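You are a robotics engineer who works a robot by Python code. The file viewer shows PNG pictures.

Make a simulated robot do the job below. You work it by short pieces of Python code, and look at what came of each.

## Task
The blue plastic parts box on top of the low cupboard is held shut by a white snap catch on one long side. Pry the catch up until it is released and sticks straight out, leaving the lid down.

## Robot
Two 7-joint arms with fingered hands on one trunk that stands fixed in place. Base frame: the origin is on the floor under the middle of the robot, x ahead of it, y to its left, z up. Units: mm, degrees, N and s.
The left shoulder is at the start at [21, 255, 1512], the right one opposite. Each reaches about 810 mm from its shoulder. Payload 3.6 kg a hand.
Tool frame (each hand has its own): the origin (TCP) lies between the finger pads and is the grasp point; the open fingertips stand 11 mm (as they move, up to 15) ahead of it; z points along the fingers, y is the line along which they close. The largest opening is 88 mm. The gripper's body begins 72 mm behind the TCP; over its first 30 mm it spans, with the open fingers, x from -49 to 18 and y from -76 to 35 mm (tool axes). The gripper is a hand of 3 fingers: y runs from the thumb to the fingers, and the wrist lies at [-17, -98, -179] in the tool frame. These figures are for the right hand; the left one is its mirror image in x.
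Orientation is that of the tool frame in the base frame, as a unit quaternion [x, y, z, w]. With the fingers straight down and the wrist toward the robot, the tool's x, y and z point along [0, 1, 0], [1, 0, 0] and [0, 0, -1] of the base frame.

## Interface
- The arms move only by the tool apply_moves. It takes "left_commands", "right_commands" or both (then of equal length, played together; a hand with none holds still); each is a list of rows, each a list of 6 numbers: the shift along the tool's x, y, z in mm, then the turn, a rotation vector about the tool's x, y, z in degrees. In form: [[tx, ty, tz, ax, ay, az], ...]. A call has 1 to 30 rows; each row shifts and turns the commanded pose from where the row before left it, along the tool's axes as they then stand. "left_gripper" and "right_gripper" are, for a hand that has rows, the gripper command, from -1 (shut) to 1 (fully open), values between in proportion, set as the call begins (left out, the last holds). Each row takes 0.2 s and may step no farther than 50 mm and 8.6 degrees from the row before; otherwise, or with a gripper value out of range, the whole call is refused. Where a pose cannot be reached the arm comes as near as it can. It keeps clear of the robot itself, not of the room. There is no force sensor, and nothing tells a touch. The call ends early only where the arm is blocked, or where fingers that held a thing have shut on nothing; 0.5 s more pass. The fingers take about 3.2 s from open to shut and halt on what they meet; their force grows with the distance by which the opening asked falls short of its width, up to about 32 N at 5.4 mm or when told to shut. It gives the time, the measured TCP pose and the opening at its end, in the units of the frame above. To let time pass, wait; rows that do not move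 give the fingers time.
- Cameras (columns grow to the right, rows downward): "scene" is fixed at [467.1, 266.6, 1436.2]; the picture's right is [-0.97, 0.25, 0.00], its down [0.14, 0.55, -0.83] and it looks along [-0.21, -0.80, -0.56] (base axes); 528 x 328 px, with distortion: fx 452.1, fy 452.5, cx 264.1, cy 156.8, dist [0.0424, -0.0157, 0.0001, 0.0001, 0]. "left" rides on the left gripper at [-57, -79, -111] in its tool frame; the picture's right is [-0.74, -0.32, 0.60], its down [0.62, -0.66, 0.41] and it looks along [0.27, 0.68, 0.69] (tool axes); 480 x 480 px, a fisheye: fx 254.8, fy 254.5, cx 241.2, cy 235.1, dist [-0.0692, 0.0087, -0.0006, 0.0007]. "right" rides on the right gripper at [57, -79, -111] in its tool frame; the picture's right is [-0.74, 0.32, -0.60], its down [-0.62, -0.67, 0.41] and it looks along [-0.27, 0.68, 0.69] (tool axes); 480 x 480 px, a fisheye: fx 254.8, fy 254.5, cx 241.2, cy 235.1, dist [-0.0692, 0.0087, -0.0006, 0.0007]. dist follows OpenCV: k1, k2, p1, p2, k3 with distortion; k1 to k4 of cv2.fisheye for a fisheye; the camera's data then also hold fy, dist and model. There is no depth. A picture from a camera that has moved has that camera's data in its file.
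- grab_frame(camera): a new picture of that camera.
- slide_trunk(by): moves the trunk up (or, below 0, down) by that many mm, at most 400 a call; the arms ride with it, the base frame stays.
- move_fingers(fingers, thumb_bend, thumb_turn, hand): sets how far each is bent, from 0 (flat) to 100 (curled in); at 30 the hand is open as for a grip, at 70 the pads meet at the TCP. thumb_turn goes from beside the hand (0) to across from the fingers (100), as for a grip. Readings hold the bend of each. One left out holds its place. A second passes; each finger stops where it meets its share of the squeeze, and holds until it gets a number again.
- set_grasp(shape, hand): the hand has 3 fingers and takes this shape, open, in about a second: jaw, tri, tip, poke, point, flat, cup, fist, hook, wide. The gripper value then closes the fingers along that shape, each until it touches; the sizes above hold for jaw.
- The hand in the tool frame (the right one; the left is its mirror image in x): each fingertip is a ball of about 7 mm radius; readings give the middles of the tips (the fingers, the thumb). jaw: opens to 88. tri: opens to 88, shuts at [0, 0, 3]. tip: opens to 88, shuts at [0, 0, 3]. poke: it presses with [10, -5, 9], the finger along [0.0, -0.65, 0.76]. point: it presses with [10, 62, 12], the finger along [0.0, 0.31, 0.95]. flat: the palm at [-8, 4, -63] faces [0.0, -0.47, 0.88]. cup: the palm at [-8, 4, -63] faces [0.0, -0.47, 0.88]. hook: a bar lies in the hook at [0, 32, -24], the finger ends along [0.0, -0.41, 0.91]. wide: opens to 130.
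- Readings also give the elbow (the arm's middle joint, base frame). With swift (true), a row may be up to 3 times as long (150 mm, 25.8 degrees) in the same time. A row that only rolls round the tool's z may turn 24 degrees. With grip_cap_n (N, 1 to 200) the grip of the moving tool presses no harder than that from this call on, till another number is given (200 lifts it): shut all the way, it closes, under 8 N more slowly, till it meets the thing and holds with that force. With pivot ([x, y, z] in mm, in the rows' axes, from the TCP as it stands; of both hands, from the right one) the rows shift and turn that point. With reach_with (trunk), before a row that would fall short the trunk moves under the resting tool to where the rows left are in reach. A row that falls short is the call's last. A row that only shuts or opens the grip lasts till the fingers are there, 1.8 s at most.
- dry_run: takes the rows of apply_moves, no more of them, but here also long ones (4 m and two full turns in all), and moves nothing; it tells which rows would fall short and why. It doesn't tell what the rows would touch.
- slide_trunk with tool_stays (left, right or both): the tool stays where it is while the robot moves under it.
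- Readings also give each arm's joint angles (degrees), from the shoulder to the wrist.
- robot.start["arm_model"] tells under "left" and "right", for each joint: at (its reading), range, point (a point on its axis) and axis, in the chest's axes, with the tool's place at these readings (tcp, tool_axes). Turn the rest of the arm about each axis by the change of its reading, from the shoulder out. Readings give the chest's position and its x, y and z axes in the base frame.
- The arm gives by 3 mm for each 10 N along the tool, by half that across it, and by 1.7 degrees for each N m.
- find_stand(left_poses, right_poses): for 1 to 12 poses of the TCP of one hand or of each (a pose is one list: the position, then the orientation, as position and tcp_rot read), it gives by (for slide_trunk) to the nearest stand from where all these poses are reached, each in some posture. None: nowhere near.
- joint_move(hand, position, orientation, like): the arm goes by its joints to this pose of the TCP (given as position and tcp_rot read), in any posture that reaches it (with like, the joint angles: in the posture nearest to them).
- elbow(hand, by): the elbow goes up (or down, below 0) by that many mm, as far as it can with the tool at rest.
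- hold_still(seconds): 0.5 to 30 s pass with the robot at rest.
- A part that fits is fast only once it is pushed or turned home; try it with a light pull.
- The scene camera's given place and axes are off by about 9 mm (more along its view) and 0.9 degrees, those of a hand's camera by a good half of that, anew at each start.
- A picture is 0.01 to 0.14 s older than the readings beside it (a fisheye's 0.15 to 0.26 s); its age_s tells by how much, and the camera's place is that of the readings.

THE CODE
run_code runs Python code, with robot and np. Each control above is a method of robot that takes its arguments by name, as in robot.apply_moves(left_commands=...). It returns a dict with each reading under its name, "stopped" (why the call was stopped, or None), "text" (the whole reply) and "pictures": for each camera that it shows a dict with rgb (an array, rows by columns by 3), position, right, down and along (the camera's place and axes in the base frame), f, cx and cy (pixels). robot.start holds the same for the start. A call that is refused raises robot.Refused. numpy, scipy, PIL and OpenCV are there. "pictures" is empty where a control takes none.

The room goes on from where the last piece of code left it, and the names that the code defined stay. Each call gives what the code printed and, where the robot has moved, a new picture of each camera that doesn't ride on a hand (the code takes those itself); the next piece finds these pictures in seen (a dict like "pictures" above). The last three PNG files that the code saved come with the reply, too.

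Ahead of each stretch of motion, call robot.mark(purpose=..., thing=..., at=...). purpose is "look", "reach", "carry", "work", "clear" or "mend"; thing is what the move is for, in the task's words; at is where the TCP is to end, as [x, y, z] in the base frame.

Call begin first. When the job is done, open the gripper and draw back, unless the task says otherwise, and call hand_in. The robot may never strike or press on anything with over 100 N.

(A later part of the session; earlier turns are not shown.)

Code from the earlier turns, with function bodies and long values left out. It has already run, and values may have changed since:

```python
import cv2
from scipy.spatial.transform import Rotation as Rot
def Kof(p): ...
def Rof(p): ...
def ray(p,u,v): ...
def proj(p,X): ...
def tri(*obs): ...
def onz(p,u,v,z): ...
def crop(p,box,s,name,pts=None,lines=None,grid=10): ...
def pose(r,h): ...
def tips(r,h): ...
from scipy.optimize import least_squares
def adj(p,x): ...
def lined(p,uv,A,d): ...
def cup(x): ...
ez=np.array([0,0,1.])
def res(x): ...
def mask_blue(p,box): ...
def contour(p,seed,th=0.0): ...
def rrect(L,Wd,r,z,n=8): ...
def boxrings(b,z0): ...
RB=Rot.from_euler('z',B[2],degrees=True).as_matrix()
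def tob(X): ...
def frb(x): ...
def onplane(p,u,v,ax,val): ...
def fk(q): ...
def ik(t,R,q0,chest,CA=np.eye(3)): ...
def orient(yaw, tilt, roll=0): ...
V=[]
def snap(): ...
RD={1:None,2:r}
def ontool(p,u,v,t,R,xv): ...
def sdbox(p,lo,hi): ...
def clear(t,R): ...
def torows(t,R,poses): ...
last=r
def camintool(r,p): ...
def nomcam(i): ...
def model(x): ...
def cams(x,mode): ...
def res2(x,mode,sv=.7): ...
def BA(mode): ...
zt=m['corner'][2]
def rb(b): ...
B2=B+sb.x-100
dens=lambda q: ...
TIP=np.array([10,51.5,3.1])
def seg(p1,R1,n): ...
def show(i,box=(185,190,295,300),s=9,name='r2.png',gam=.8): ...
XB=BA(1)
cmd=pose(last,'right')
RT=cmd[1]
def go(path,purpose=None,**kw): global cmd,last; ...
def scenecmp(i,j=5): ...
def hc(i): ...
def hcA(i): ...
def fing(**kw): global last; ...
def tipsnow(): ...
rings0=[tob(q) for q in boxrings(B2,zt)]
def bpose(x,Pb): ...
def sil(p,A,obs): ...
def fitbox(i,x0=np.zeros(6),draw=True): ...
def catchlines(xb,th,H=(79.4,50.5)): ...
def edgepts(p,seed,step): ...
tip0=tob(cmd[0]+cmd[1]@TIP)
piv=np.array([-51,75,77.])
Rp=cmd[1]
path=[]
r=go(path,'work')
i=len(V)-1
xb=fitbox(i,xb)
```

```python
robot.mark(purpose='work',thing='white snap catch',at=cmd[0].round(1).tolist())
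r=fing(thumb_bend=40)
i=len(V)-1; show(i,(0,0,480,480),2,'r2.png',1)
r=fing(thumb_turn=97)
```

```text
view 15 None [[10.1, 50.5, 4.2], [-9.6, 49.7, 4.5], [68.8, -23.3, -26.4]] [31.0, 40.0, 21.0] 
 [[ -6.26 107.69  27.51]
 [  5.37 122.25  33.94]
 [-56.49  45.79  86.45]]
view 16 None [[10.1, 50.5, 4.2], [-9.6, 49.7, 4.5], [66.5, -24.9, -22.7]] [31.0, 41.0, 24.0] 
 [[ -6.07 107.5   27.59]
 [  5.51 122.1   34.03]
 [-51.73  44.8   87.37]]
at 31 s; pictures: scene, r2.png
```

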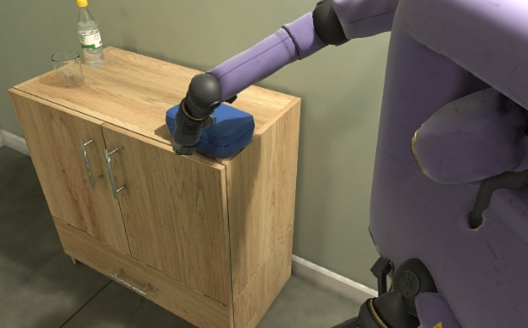

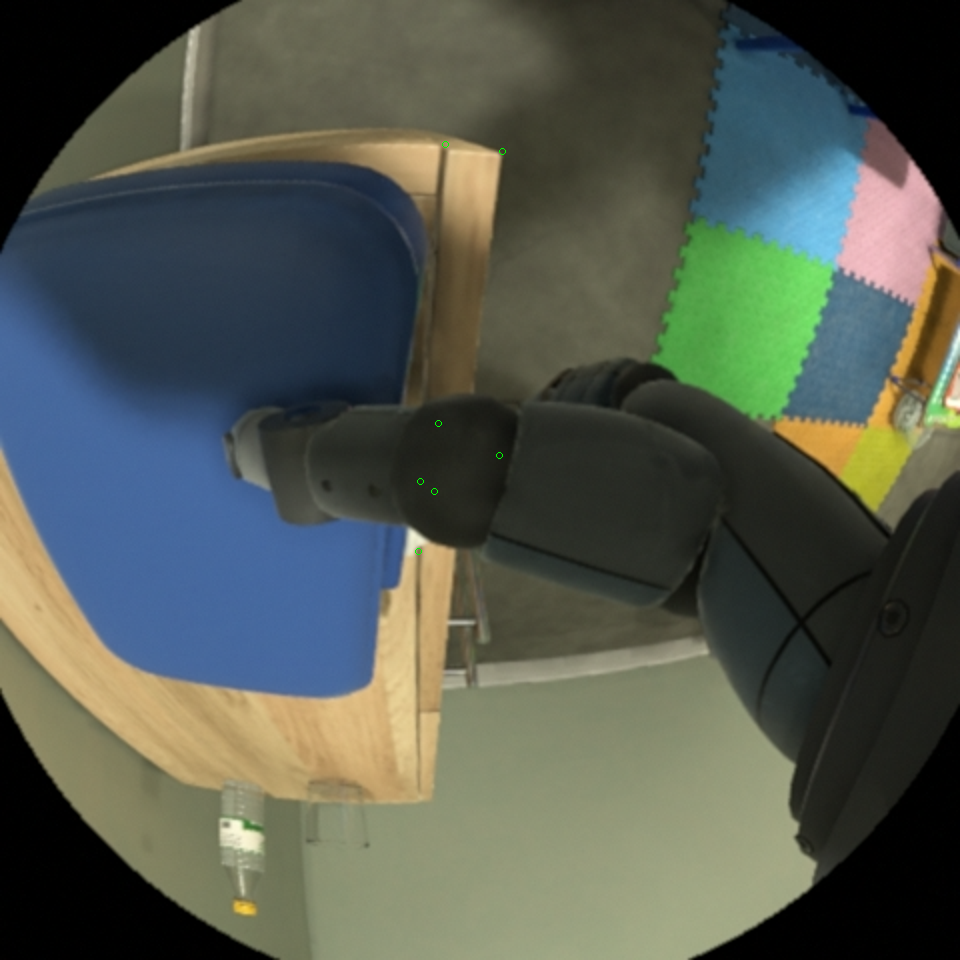

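```python
print(tipsnow())
snap(); RD[len(V)-1]=last
i=len(V)-1; xb=fitbox(i,xb); scenecmp(i,14)
show(i,(185,180,295,300),9)
```

```text
[[ -6.27 107.7   27.42]
 [  5.85 122.47  33.42]
 [-51.93  45.78  87.42]]
17 box [-6.6  -2.43  0.63 -0.56  0.09 -5.93] 56.3 64 47 hinge [-0.28 77.23 50.35]
at 31 s; pictures: scene, r1.png, s.png, r2.png
```

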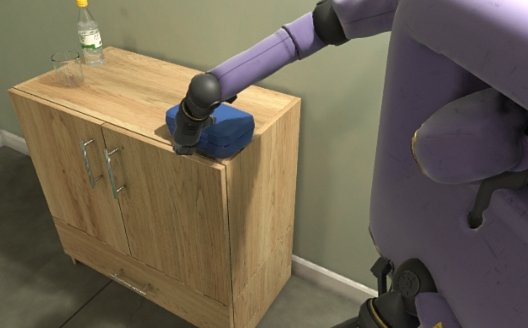

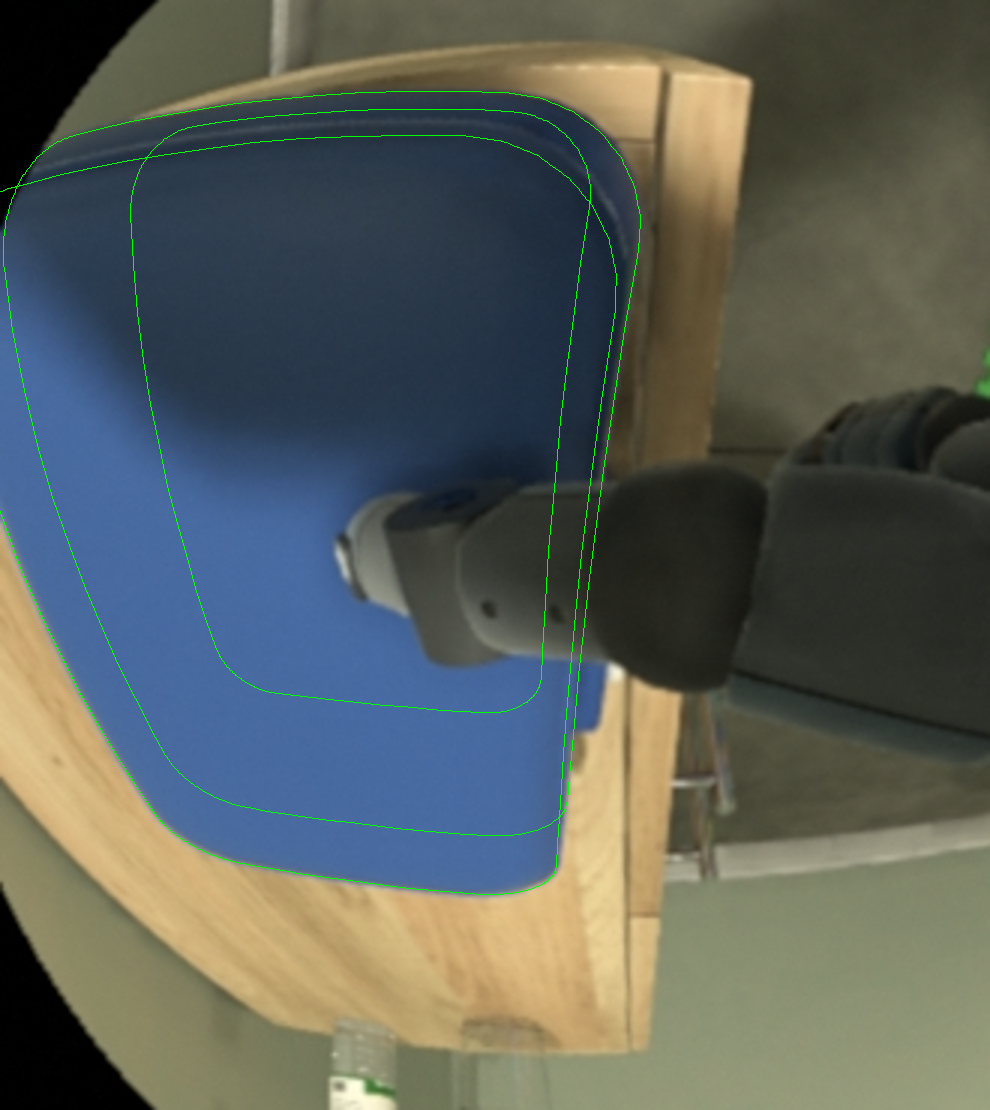

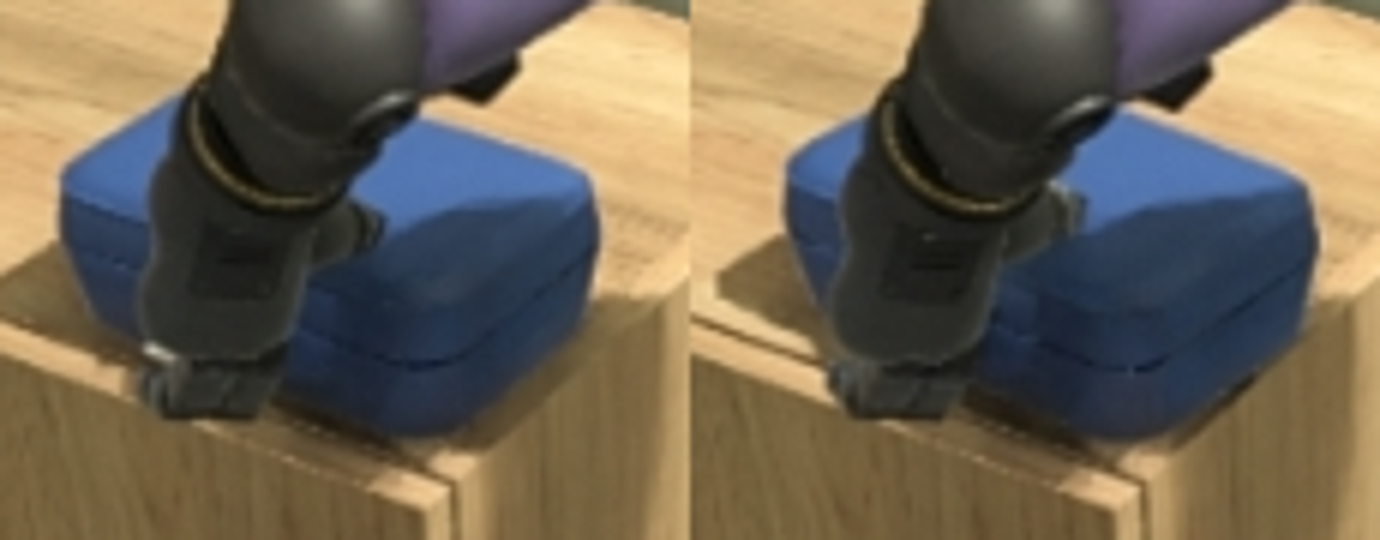

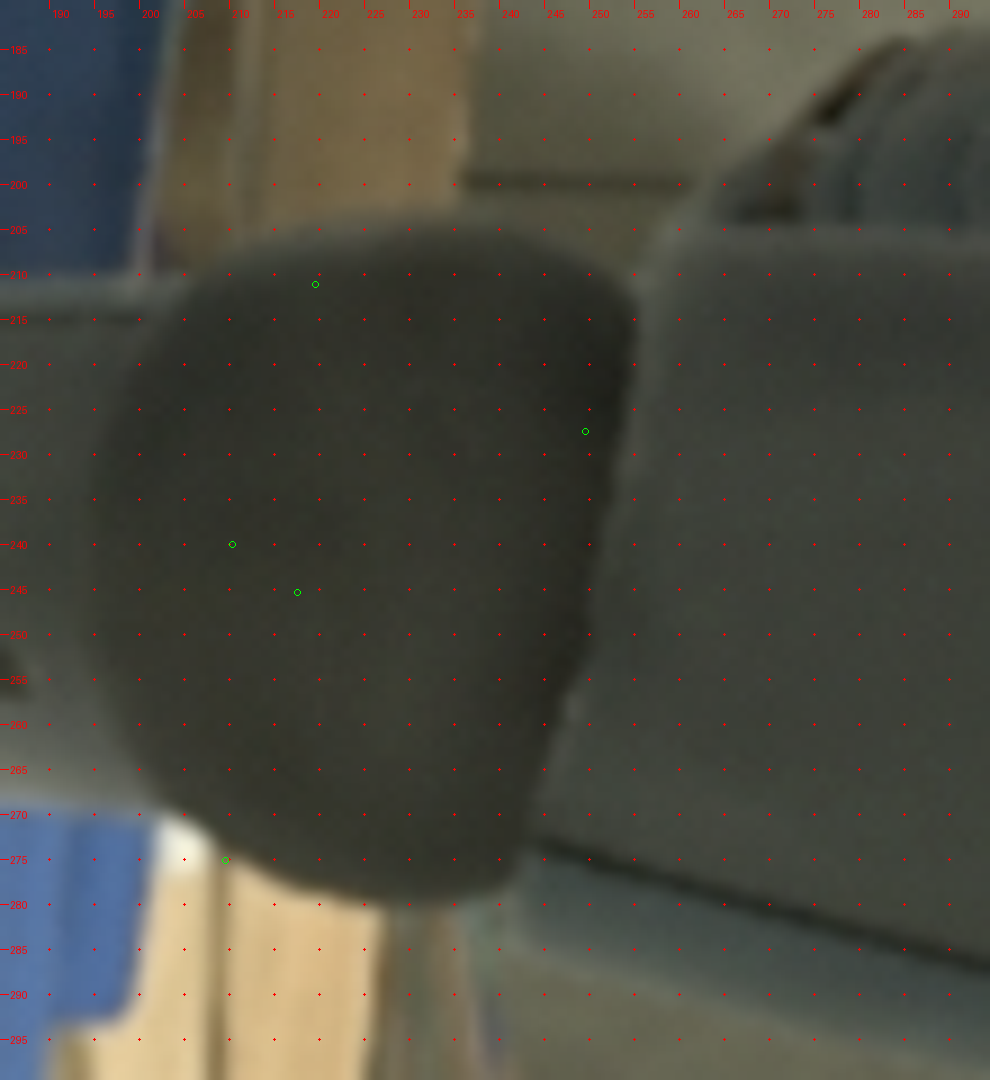

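```python
tip0=tob(cmd[0]+cmd[1]@TIP); Rp=cmd[1]; rv=Rot.from_matrix(Rp.T@RT).as_rotvec()
pts=[(109.3,26.5),(108.7,24),(107.3,21.3),(105.3,19),(103,17),(101.5,16.2),(101,16)]
ss=[.1,.28,.47,.66,.83,.95,1]
path=[([-7+3*s,v,z],Rp@Rot.from_rotvec(rv*s).as_matrix()) for (v,z),s in zip(pts,ss)]
r=go(path,'work',right_gripper=1); print(tob(tips(r,'right')))
```

```text
view 18 stopped None tip [ -3.37 100.27  15.37] tips [[9.8, 51.5, 3.0], [-9.9, 51.9, 3.2], [-0.2, -51.9, 0.6]] [30.0, 30.0, 97.0] rot err [-0.18  0.33 -0.12]
[[ -3.33 100.49  15.38]
 [  8.05 116.56  14.95]
 [ 11.88 102.12 118.16]]
at 33 s; pictures: scene
```

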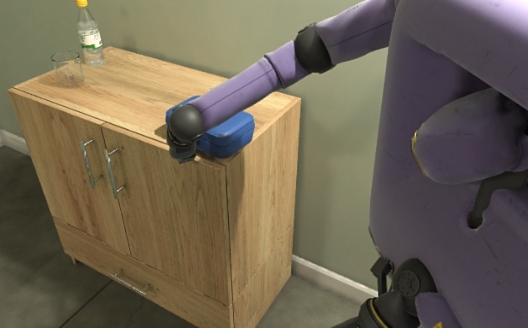

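```python
print(tipsnow())
snap(); RD[len(V)-1]=last
i=len(V)-1; xb=fitbox(i,xb); scenecmp(i,4)
crop(hc(i),(185,190,295,300),9,'r2.png',lines=catchlines(xb,50),grid=5)
```

```text
[[ -4.2   99.91  14.42]
 [  7.23 116.8   14.42]
 [ 10.67 101.93 117.42]]
19 box [-6.62 -2.08  1.6  -1.13 -0.03 -6.23] 21.2 54 36 hinge [ 0.03 78.04 50.53]
at 33 s; pictures: scene, r1.png, s.png, r2.png
```

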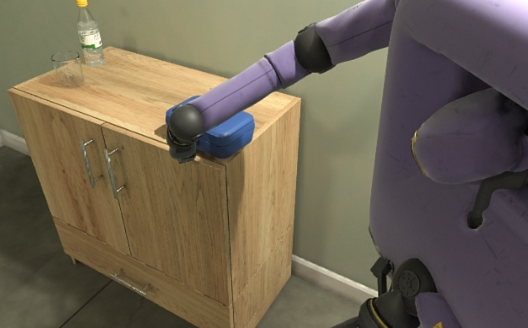

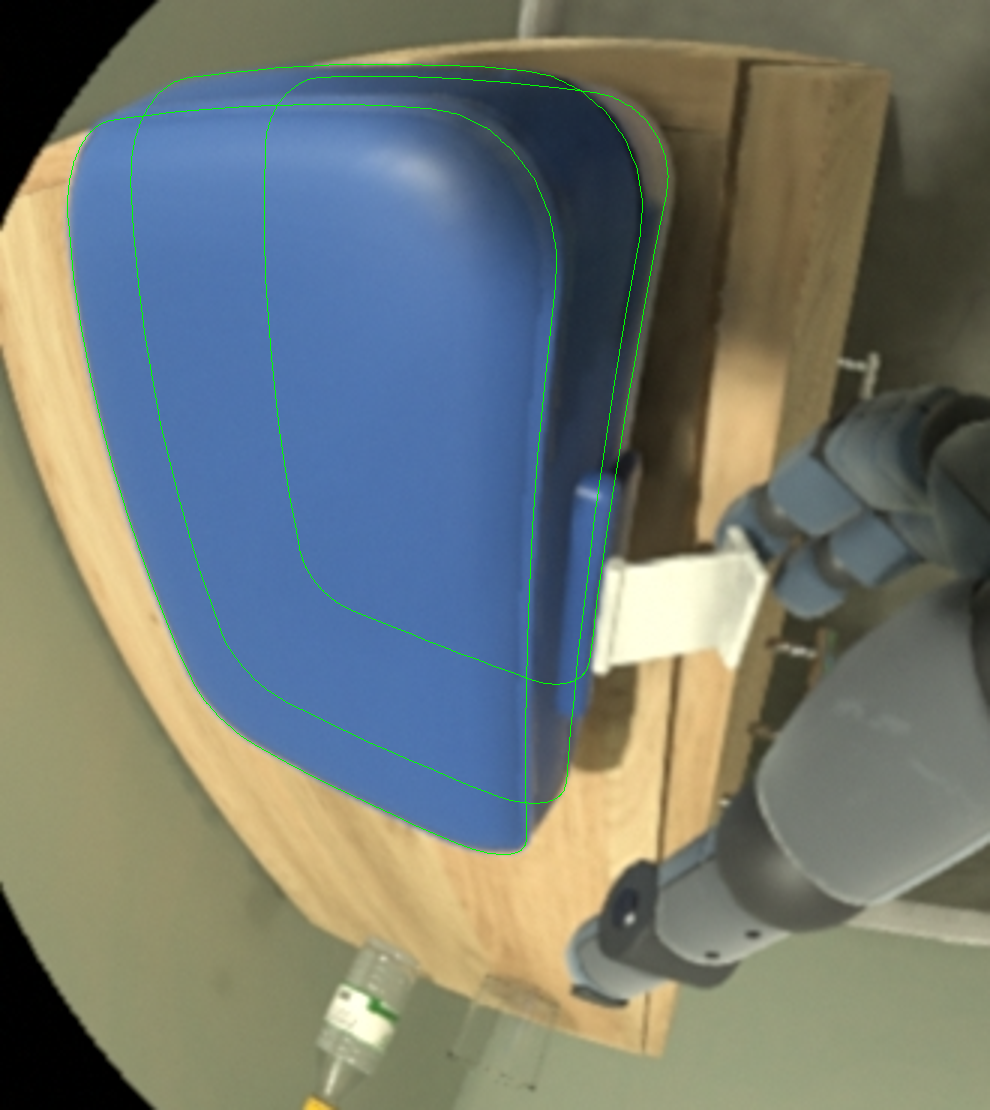

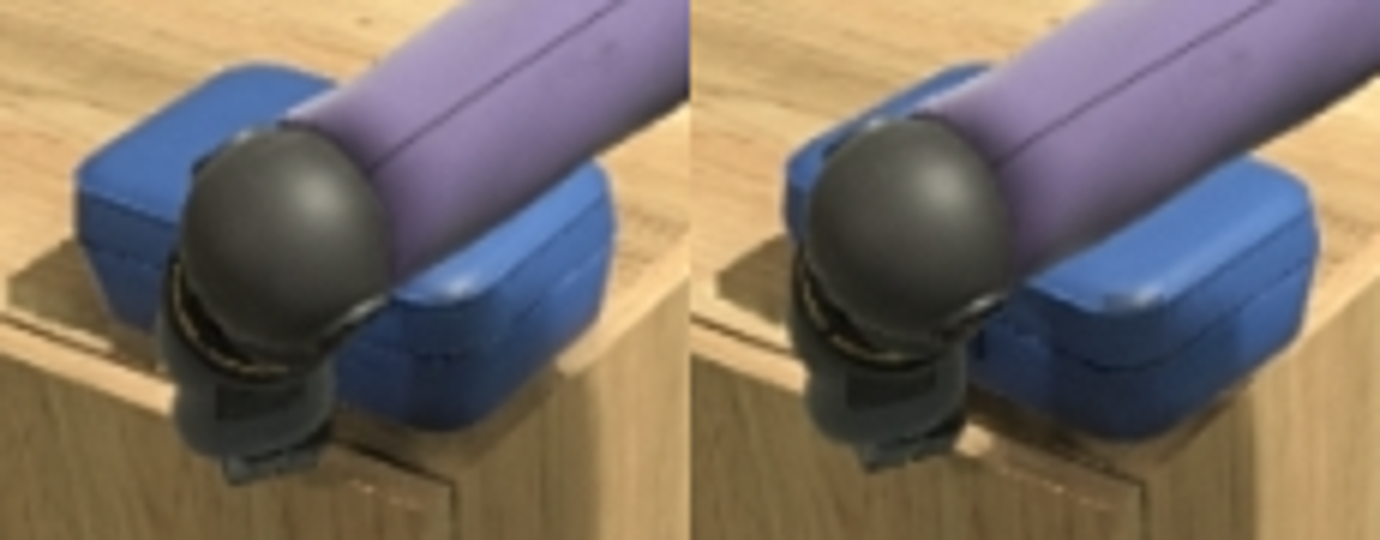

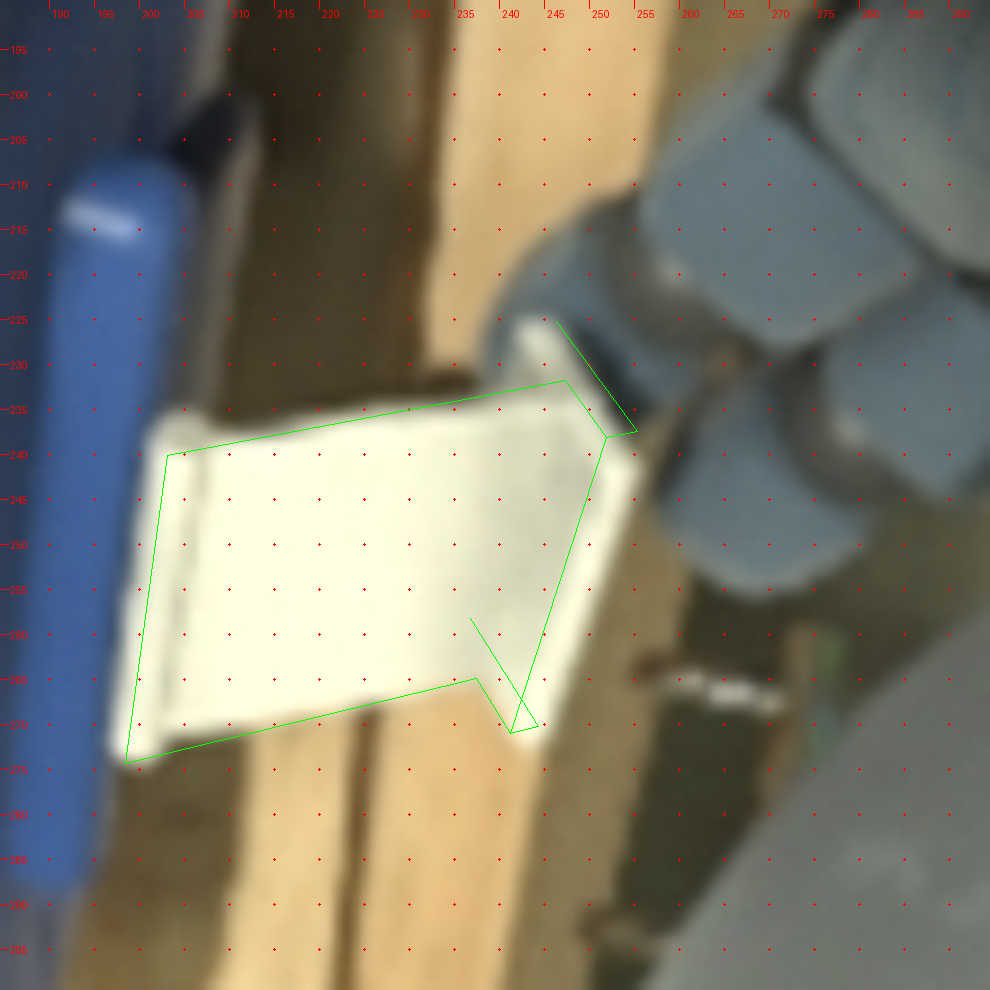

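```python
pts=[(-4,98.5,16.7),(-4,96.3,18.7),(-3.8,97.3,21.5),(-3.5,99.8,24.8),(-3.2,102,28.5),(-3,103.6,32.3),(-2.9,104.6,35.7),(-2.8,105,37.7)]
r=go([(p,RT) for p in pts],'work'); print(tob(tips(r,'right')))
i=len(V)-1; xb=fitbox(i,xb); scenecmp(i,19)
crop(hc(i),(175,175,285,285),9,'r2.png',lines=catchlines(xb,90),grid=5)
```

```text
view 20 stopped None tip [ -2.73 105.14  36.96] tips [[9.6, 51.3, 3.0], [-9.8, 51.4, 3.0], [-0.1, -51.1, 0.7]] [30.0, 30.0, 97.0] rot err [-0.17  0.41 -0.04]
[[ -2.56 105.5   37.17]
 [  8.55 121.41  37.09]
 [ 12.36 106.79 138.96]]
20 box [-6.85 -4.29  0.93 -0.54  0.17 -6.46] 8.3 52 26 hinge [ 0.26 75.29 50.68]
at 35 s; pictures: scene, r1.png, s.png, r2.png
```

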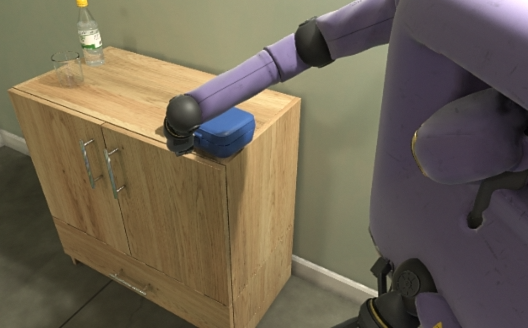

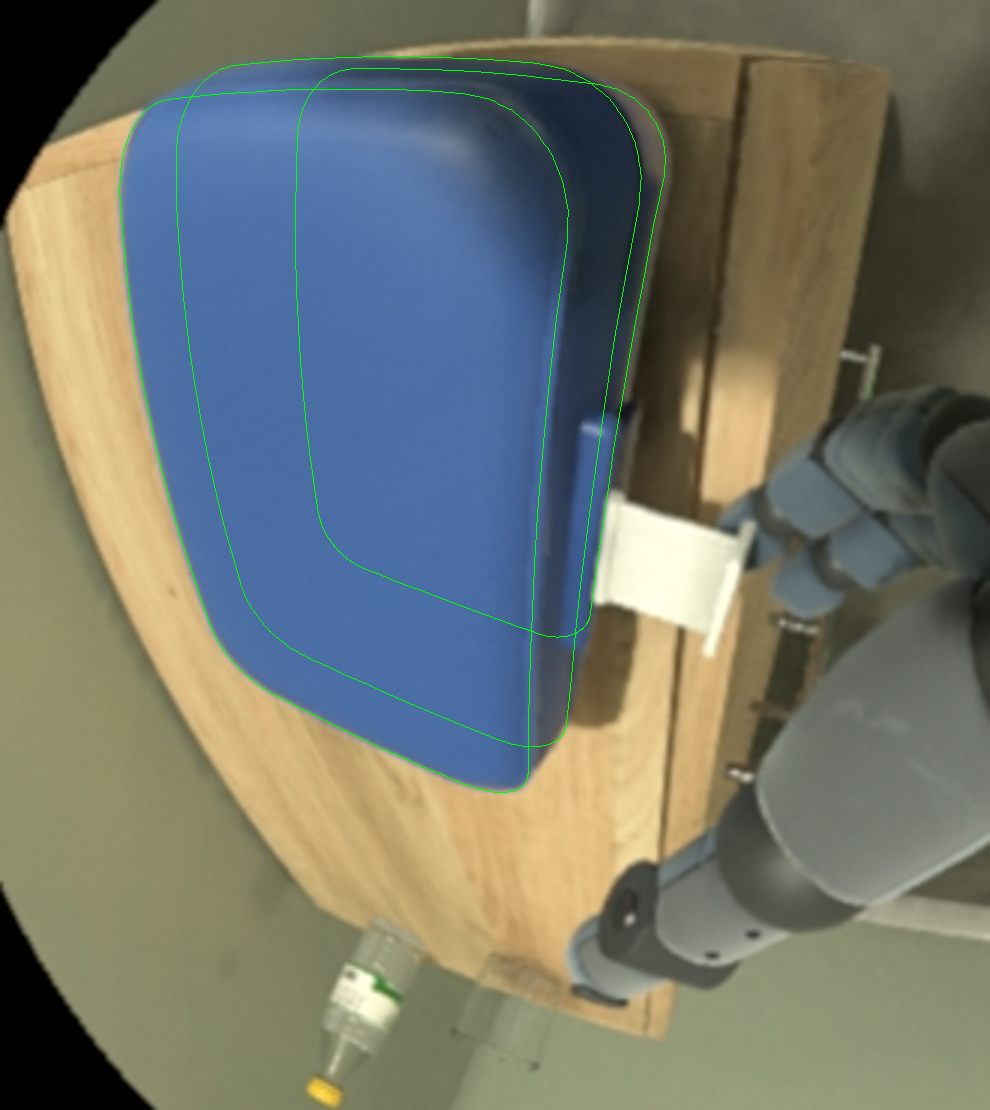

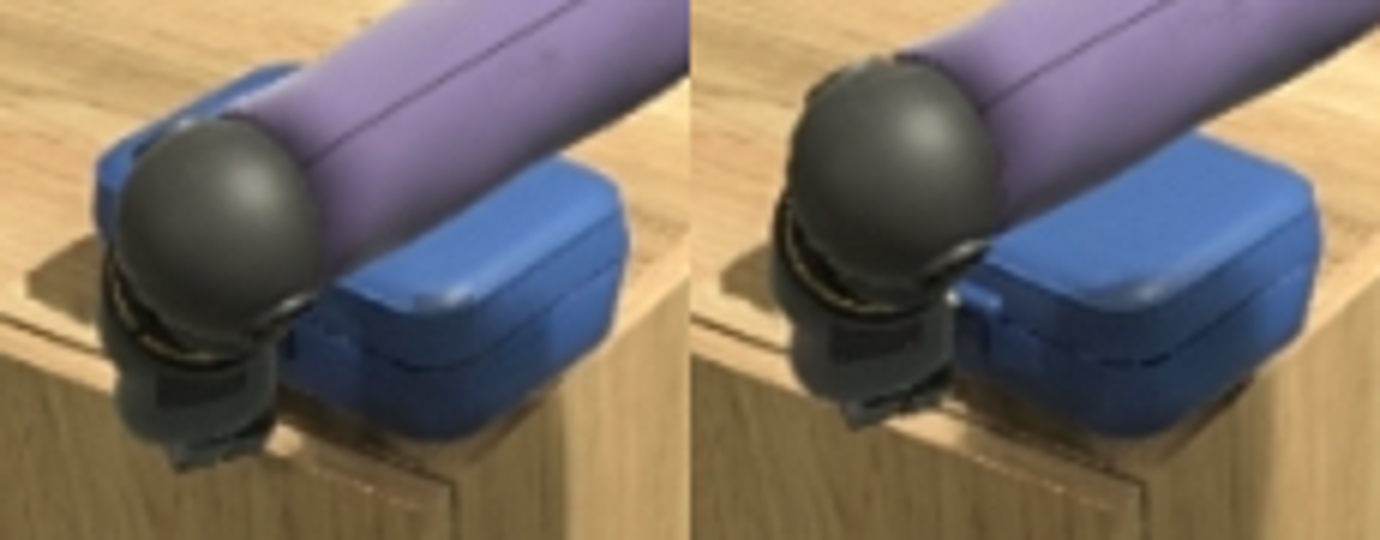

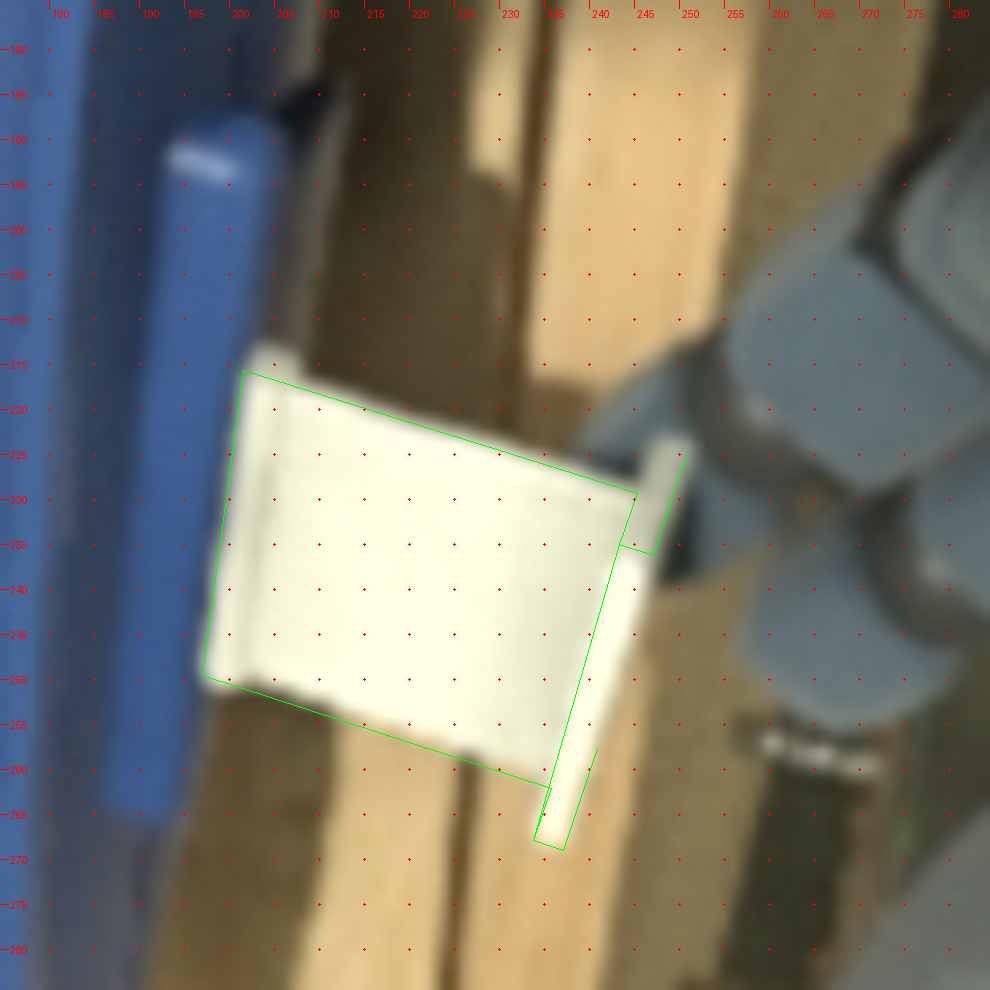

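```python
pts=[(-3.3,106,35.5),(-7,111,32.5),(-20,122,31),(-45,136,31.5),(-78,150,33),(-111,161,34.5),(-137,168,35.5),(-150,171,36)]
r=go([(p,RT) for p in pts],'clear',right_gripper=1); print(r['text'])
```

```text
view 21 stopped None tip [-151.64  170.56   34.58] tips [[9.9, 50.4, 3.7], [-9.9, 50.9, 4.2], [-0.1, -52.3, 0.6]] [30.0, 30.0, 97.0] rot err [-0.19  0.26 -0.21]
clock: 36.6
left_position: [284.9, -34.0, 814.6]
left_tcp_rot: [0.707, 0.707, 0.0, -0.001]
left_finger_gap: 87.9
left_shape: jaw
left_bend: [30.0, 30.0, 97.0]
left_fingertips: [[-9.8, 50.6, 2.9], [10.7, 50.9, 3.2], [0.2, -51.3, 0.4]]
left_joint angles: [20.8, 8.0, -80.8, 102.9, -17.7, -91.9, 79.8]
left_elbow: [139.4, 272.1, 984.0]
right_position: [376.3, -499.1, 884.6]
right_tcp_rot: [-0.07, 0.75, -0.655, 0.06]
right_finger_gap: 87.8
right_shape: jaw
right_bend: [30.0, 30.0, 97.0]
right_fingertips: [[9.9, 50.4, 3.7], [-9.9, 50.9, 4.2], [-0.1, -52.3, 0.6]]
right_joint angles: [24.6, 53.0, -51.4, 100.7, 11.4, -99.1, -59.9]
right_elbow: [131.7, -490.2, 1096.9]
right joints allow a turn about the tool's z of: [230.0, -110.0]
trunk travel left (down, up): [-423.0, 334.0]
chest position: [21.5, -2.9, 1281.5]
chest axes: [[0.9986, 0.0001, -0.0538], [0.0, 1.0, 0.0011], [0.0538, -0.0011, 0.9986]]
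at 37 s; pictures: scene
```

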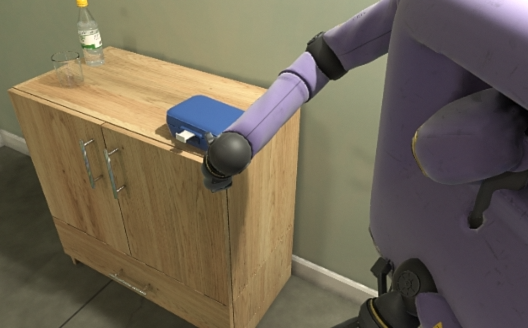

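```python
snap(); RD[len(V)-1]=last
i=len(V)-1; xb2=fitbox(i,xb); scenecmp(i,2)
u,v=proj(hc(i),frb([0,80,45]))[0].astype(int)
crop(hc(i),(u-90,v-90,u+50,v+50),8,'r2.png',lines=catchlines(xb2,90),grid=0)
crop(adj(V[i][2],XB[:6]),(155,88,265,168),10,'r1.png',lines=catchlines(xb2,90),grid=0)
```

```text
22 box [-10.42  -4.37   1.91   0.9    0.37  -6.73] 8.5 41 40 hinge [-2.81 73.89 53.63]
at 37 s; pictures: s.png, r2.png, r1.png
```

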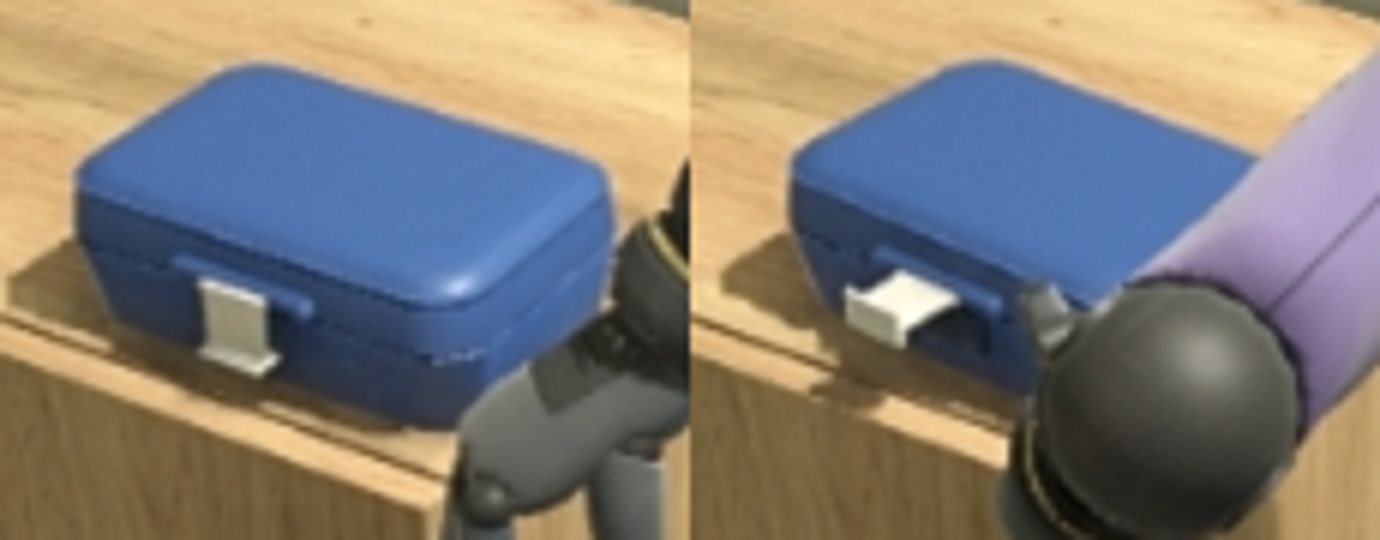

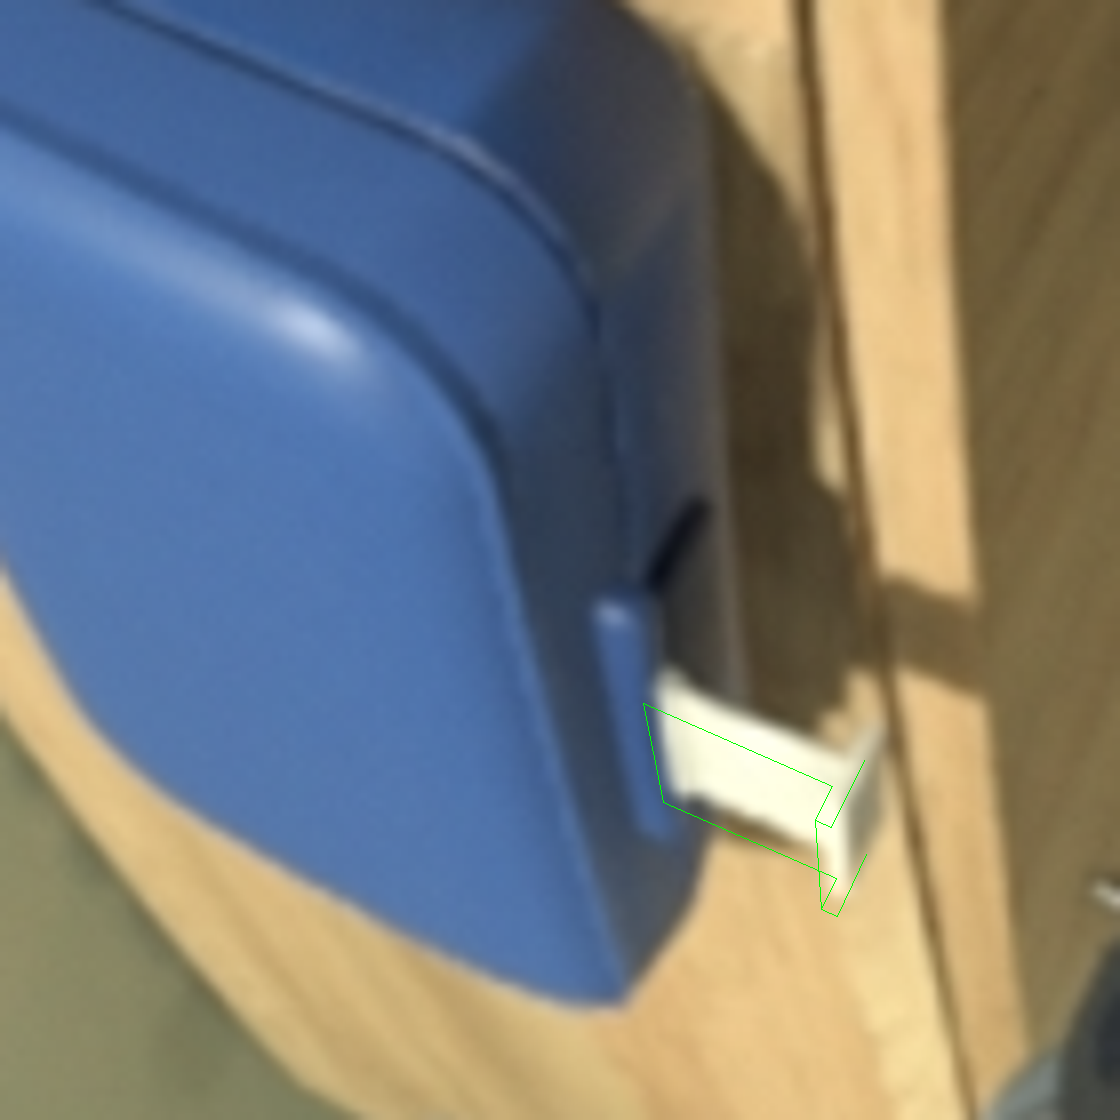

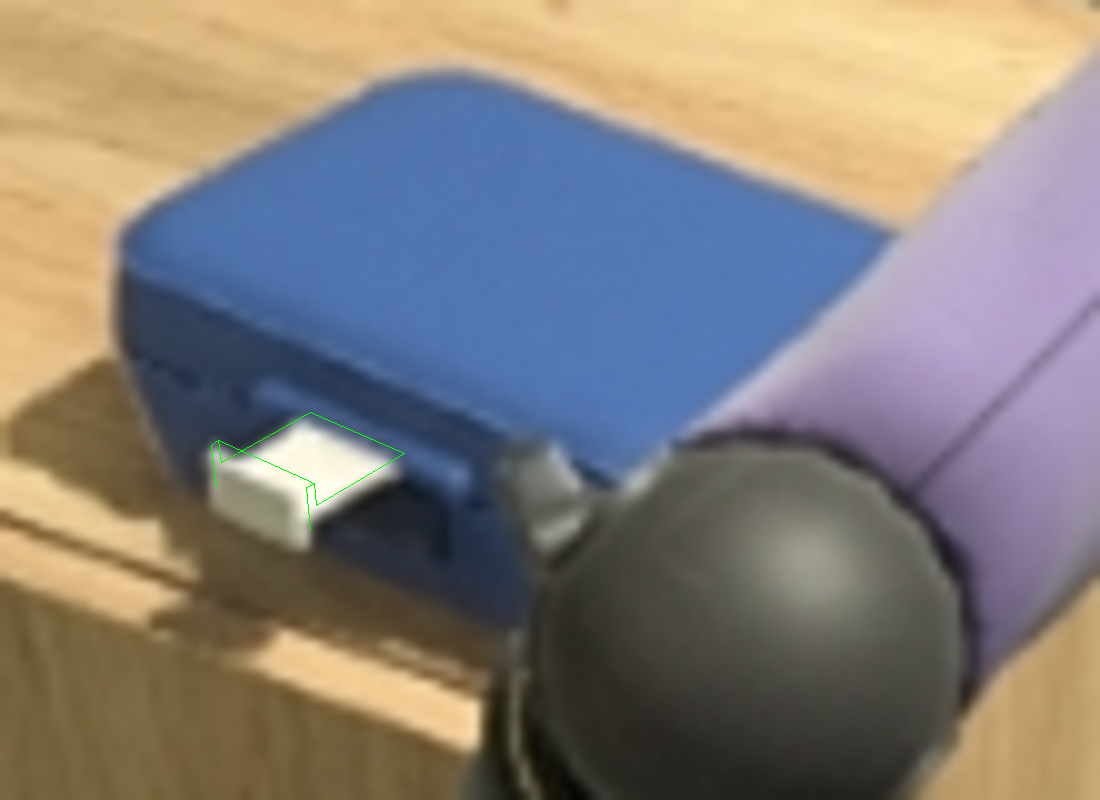

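Request:
hand_in()

```text
Handed in.
```

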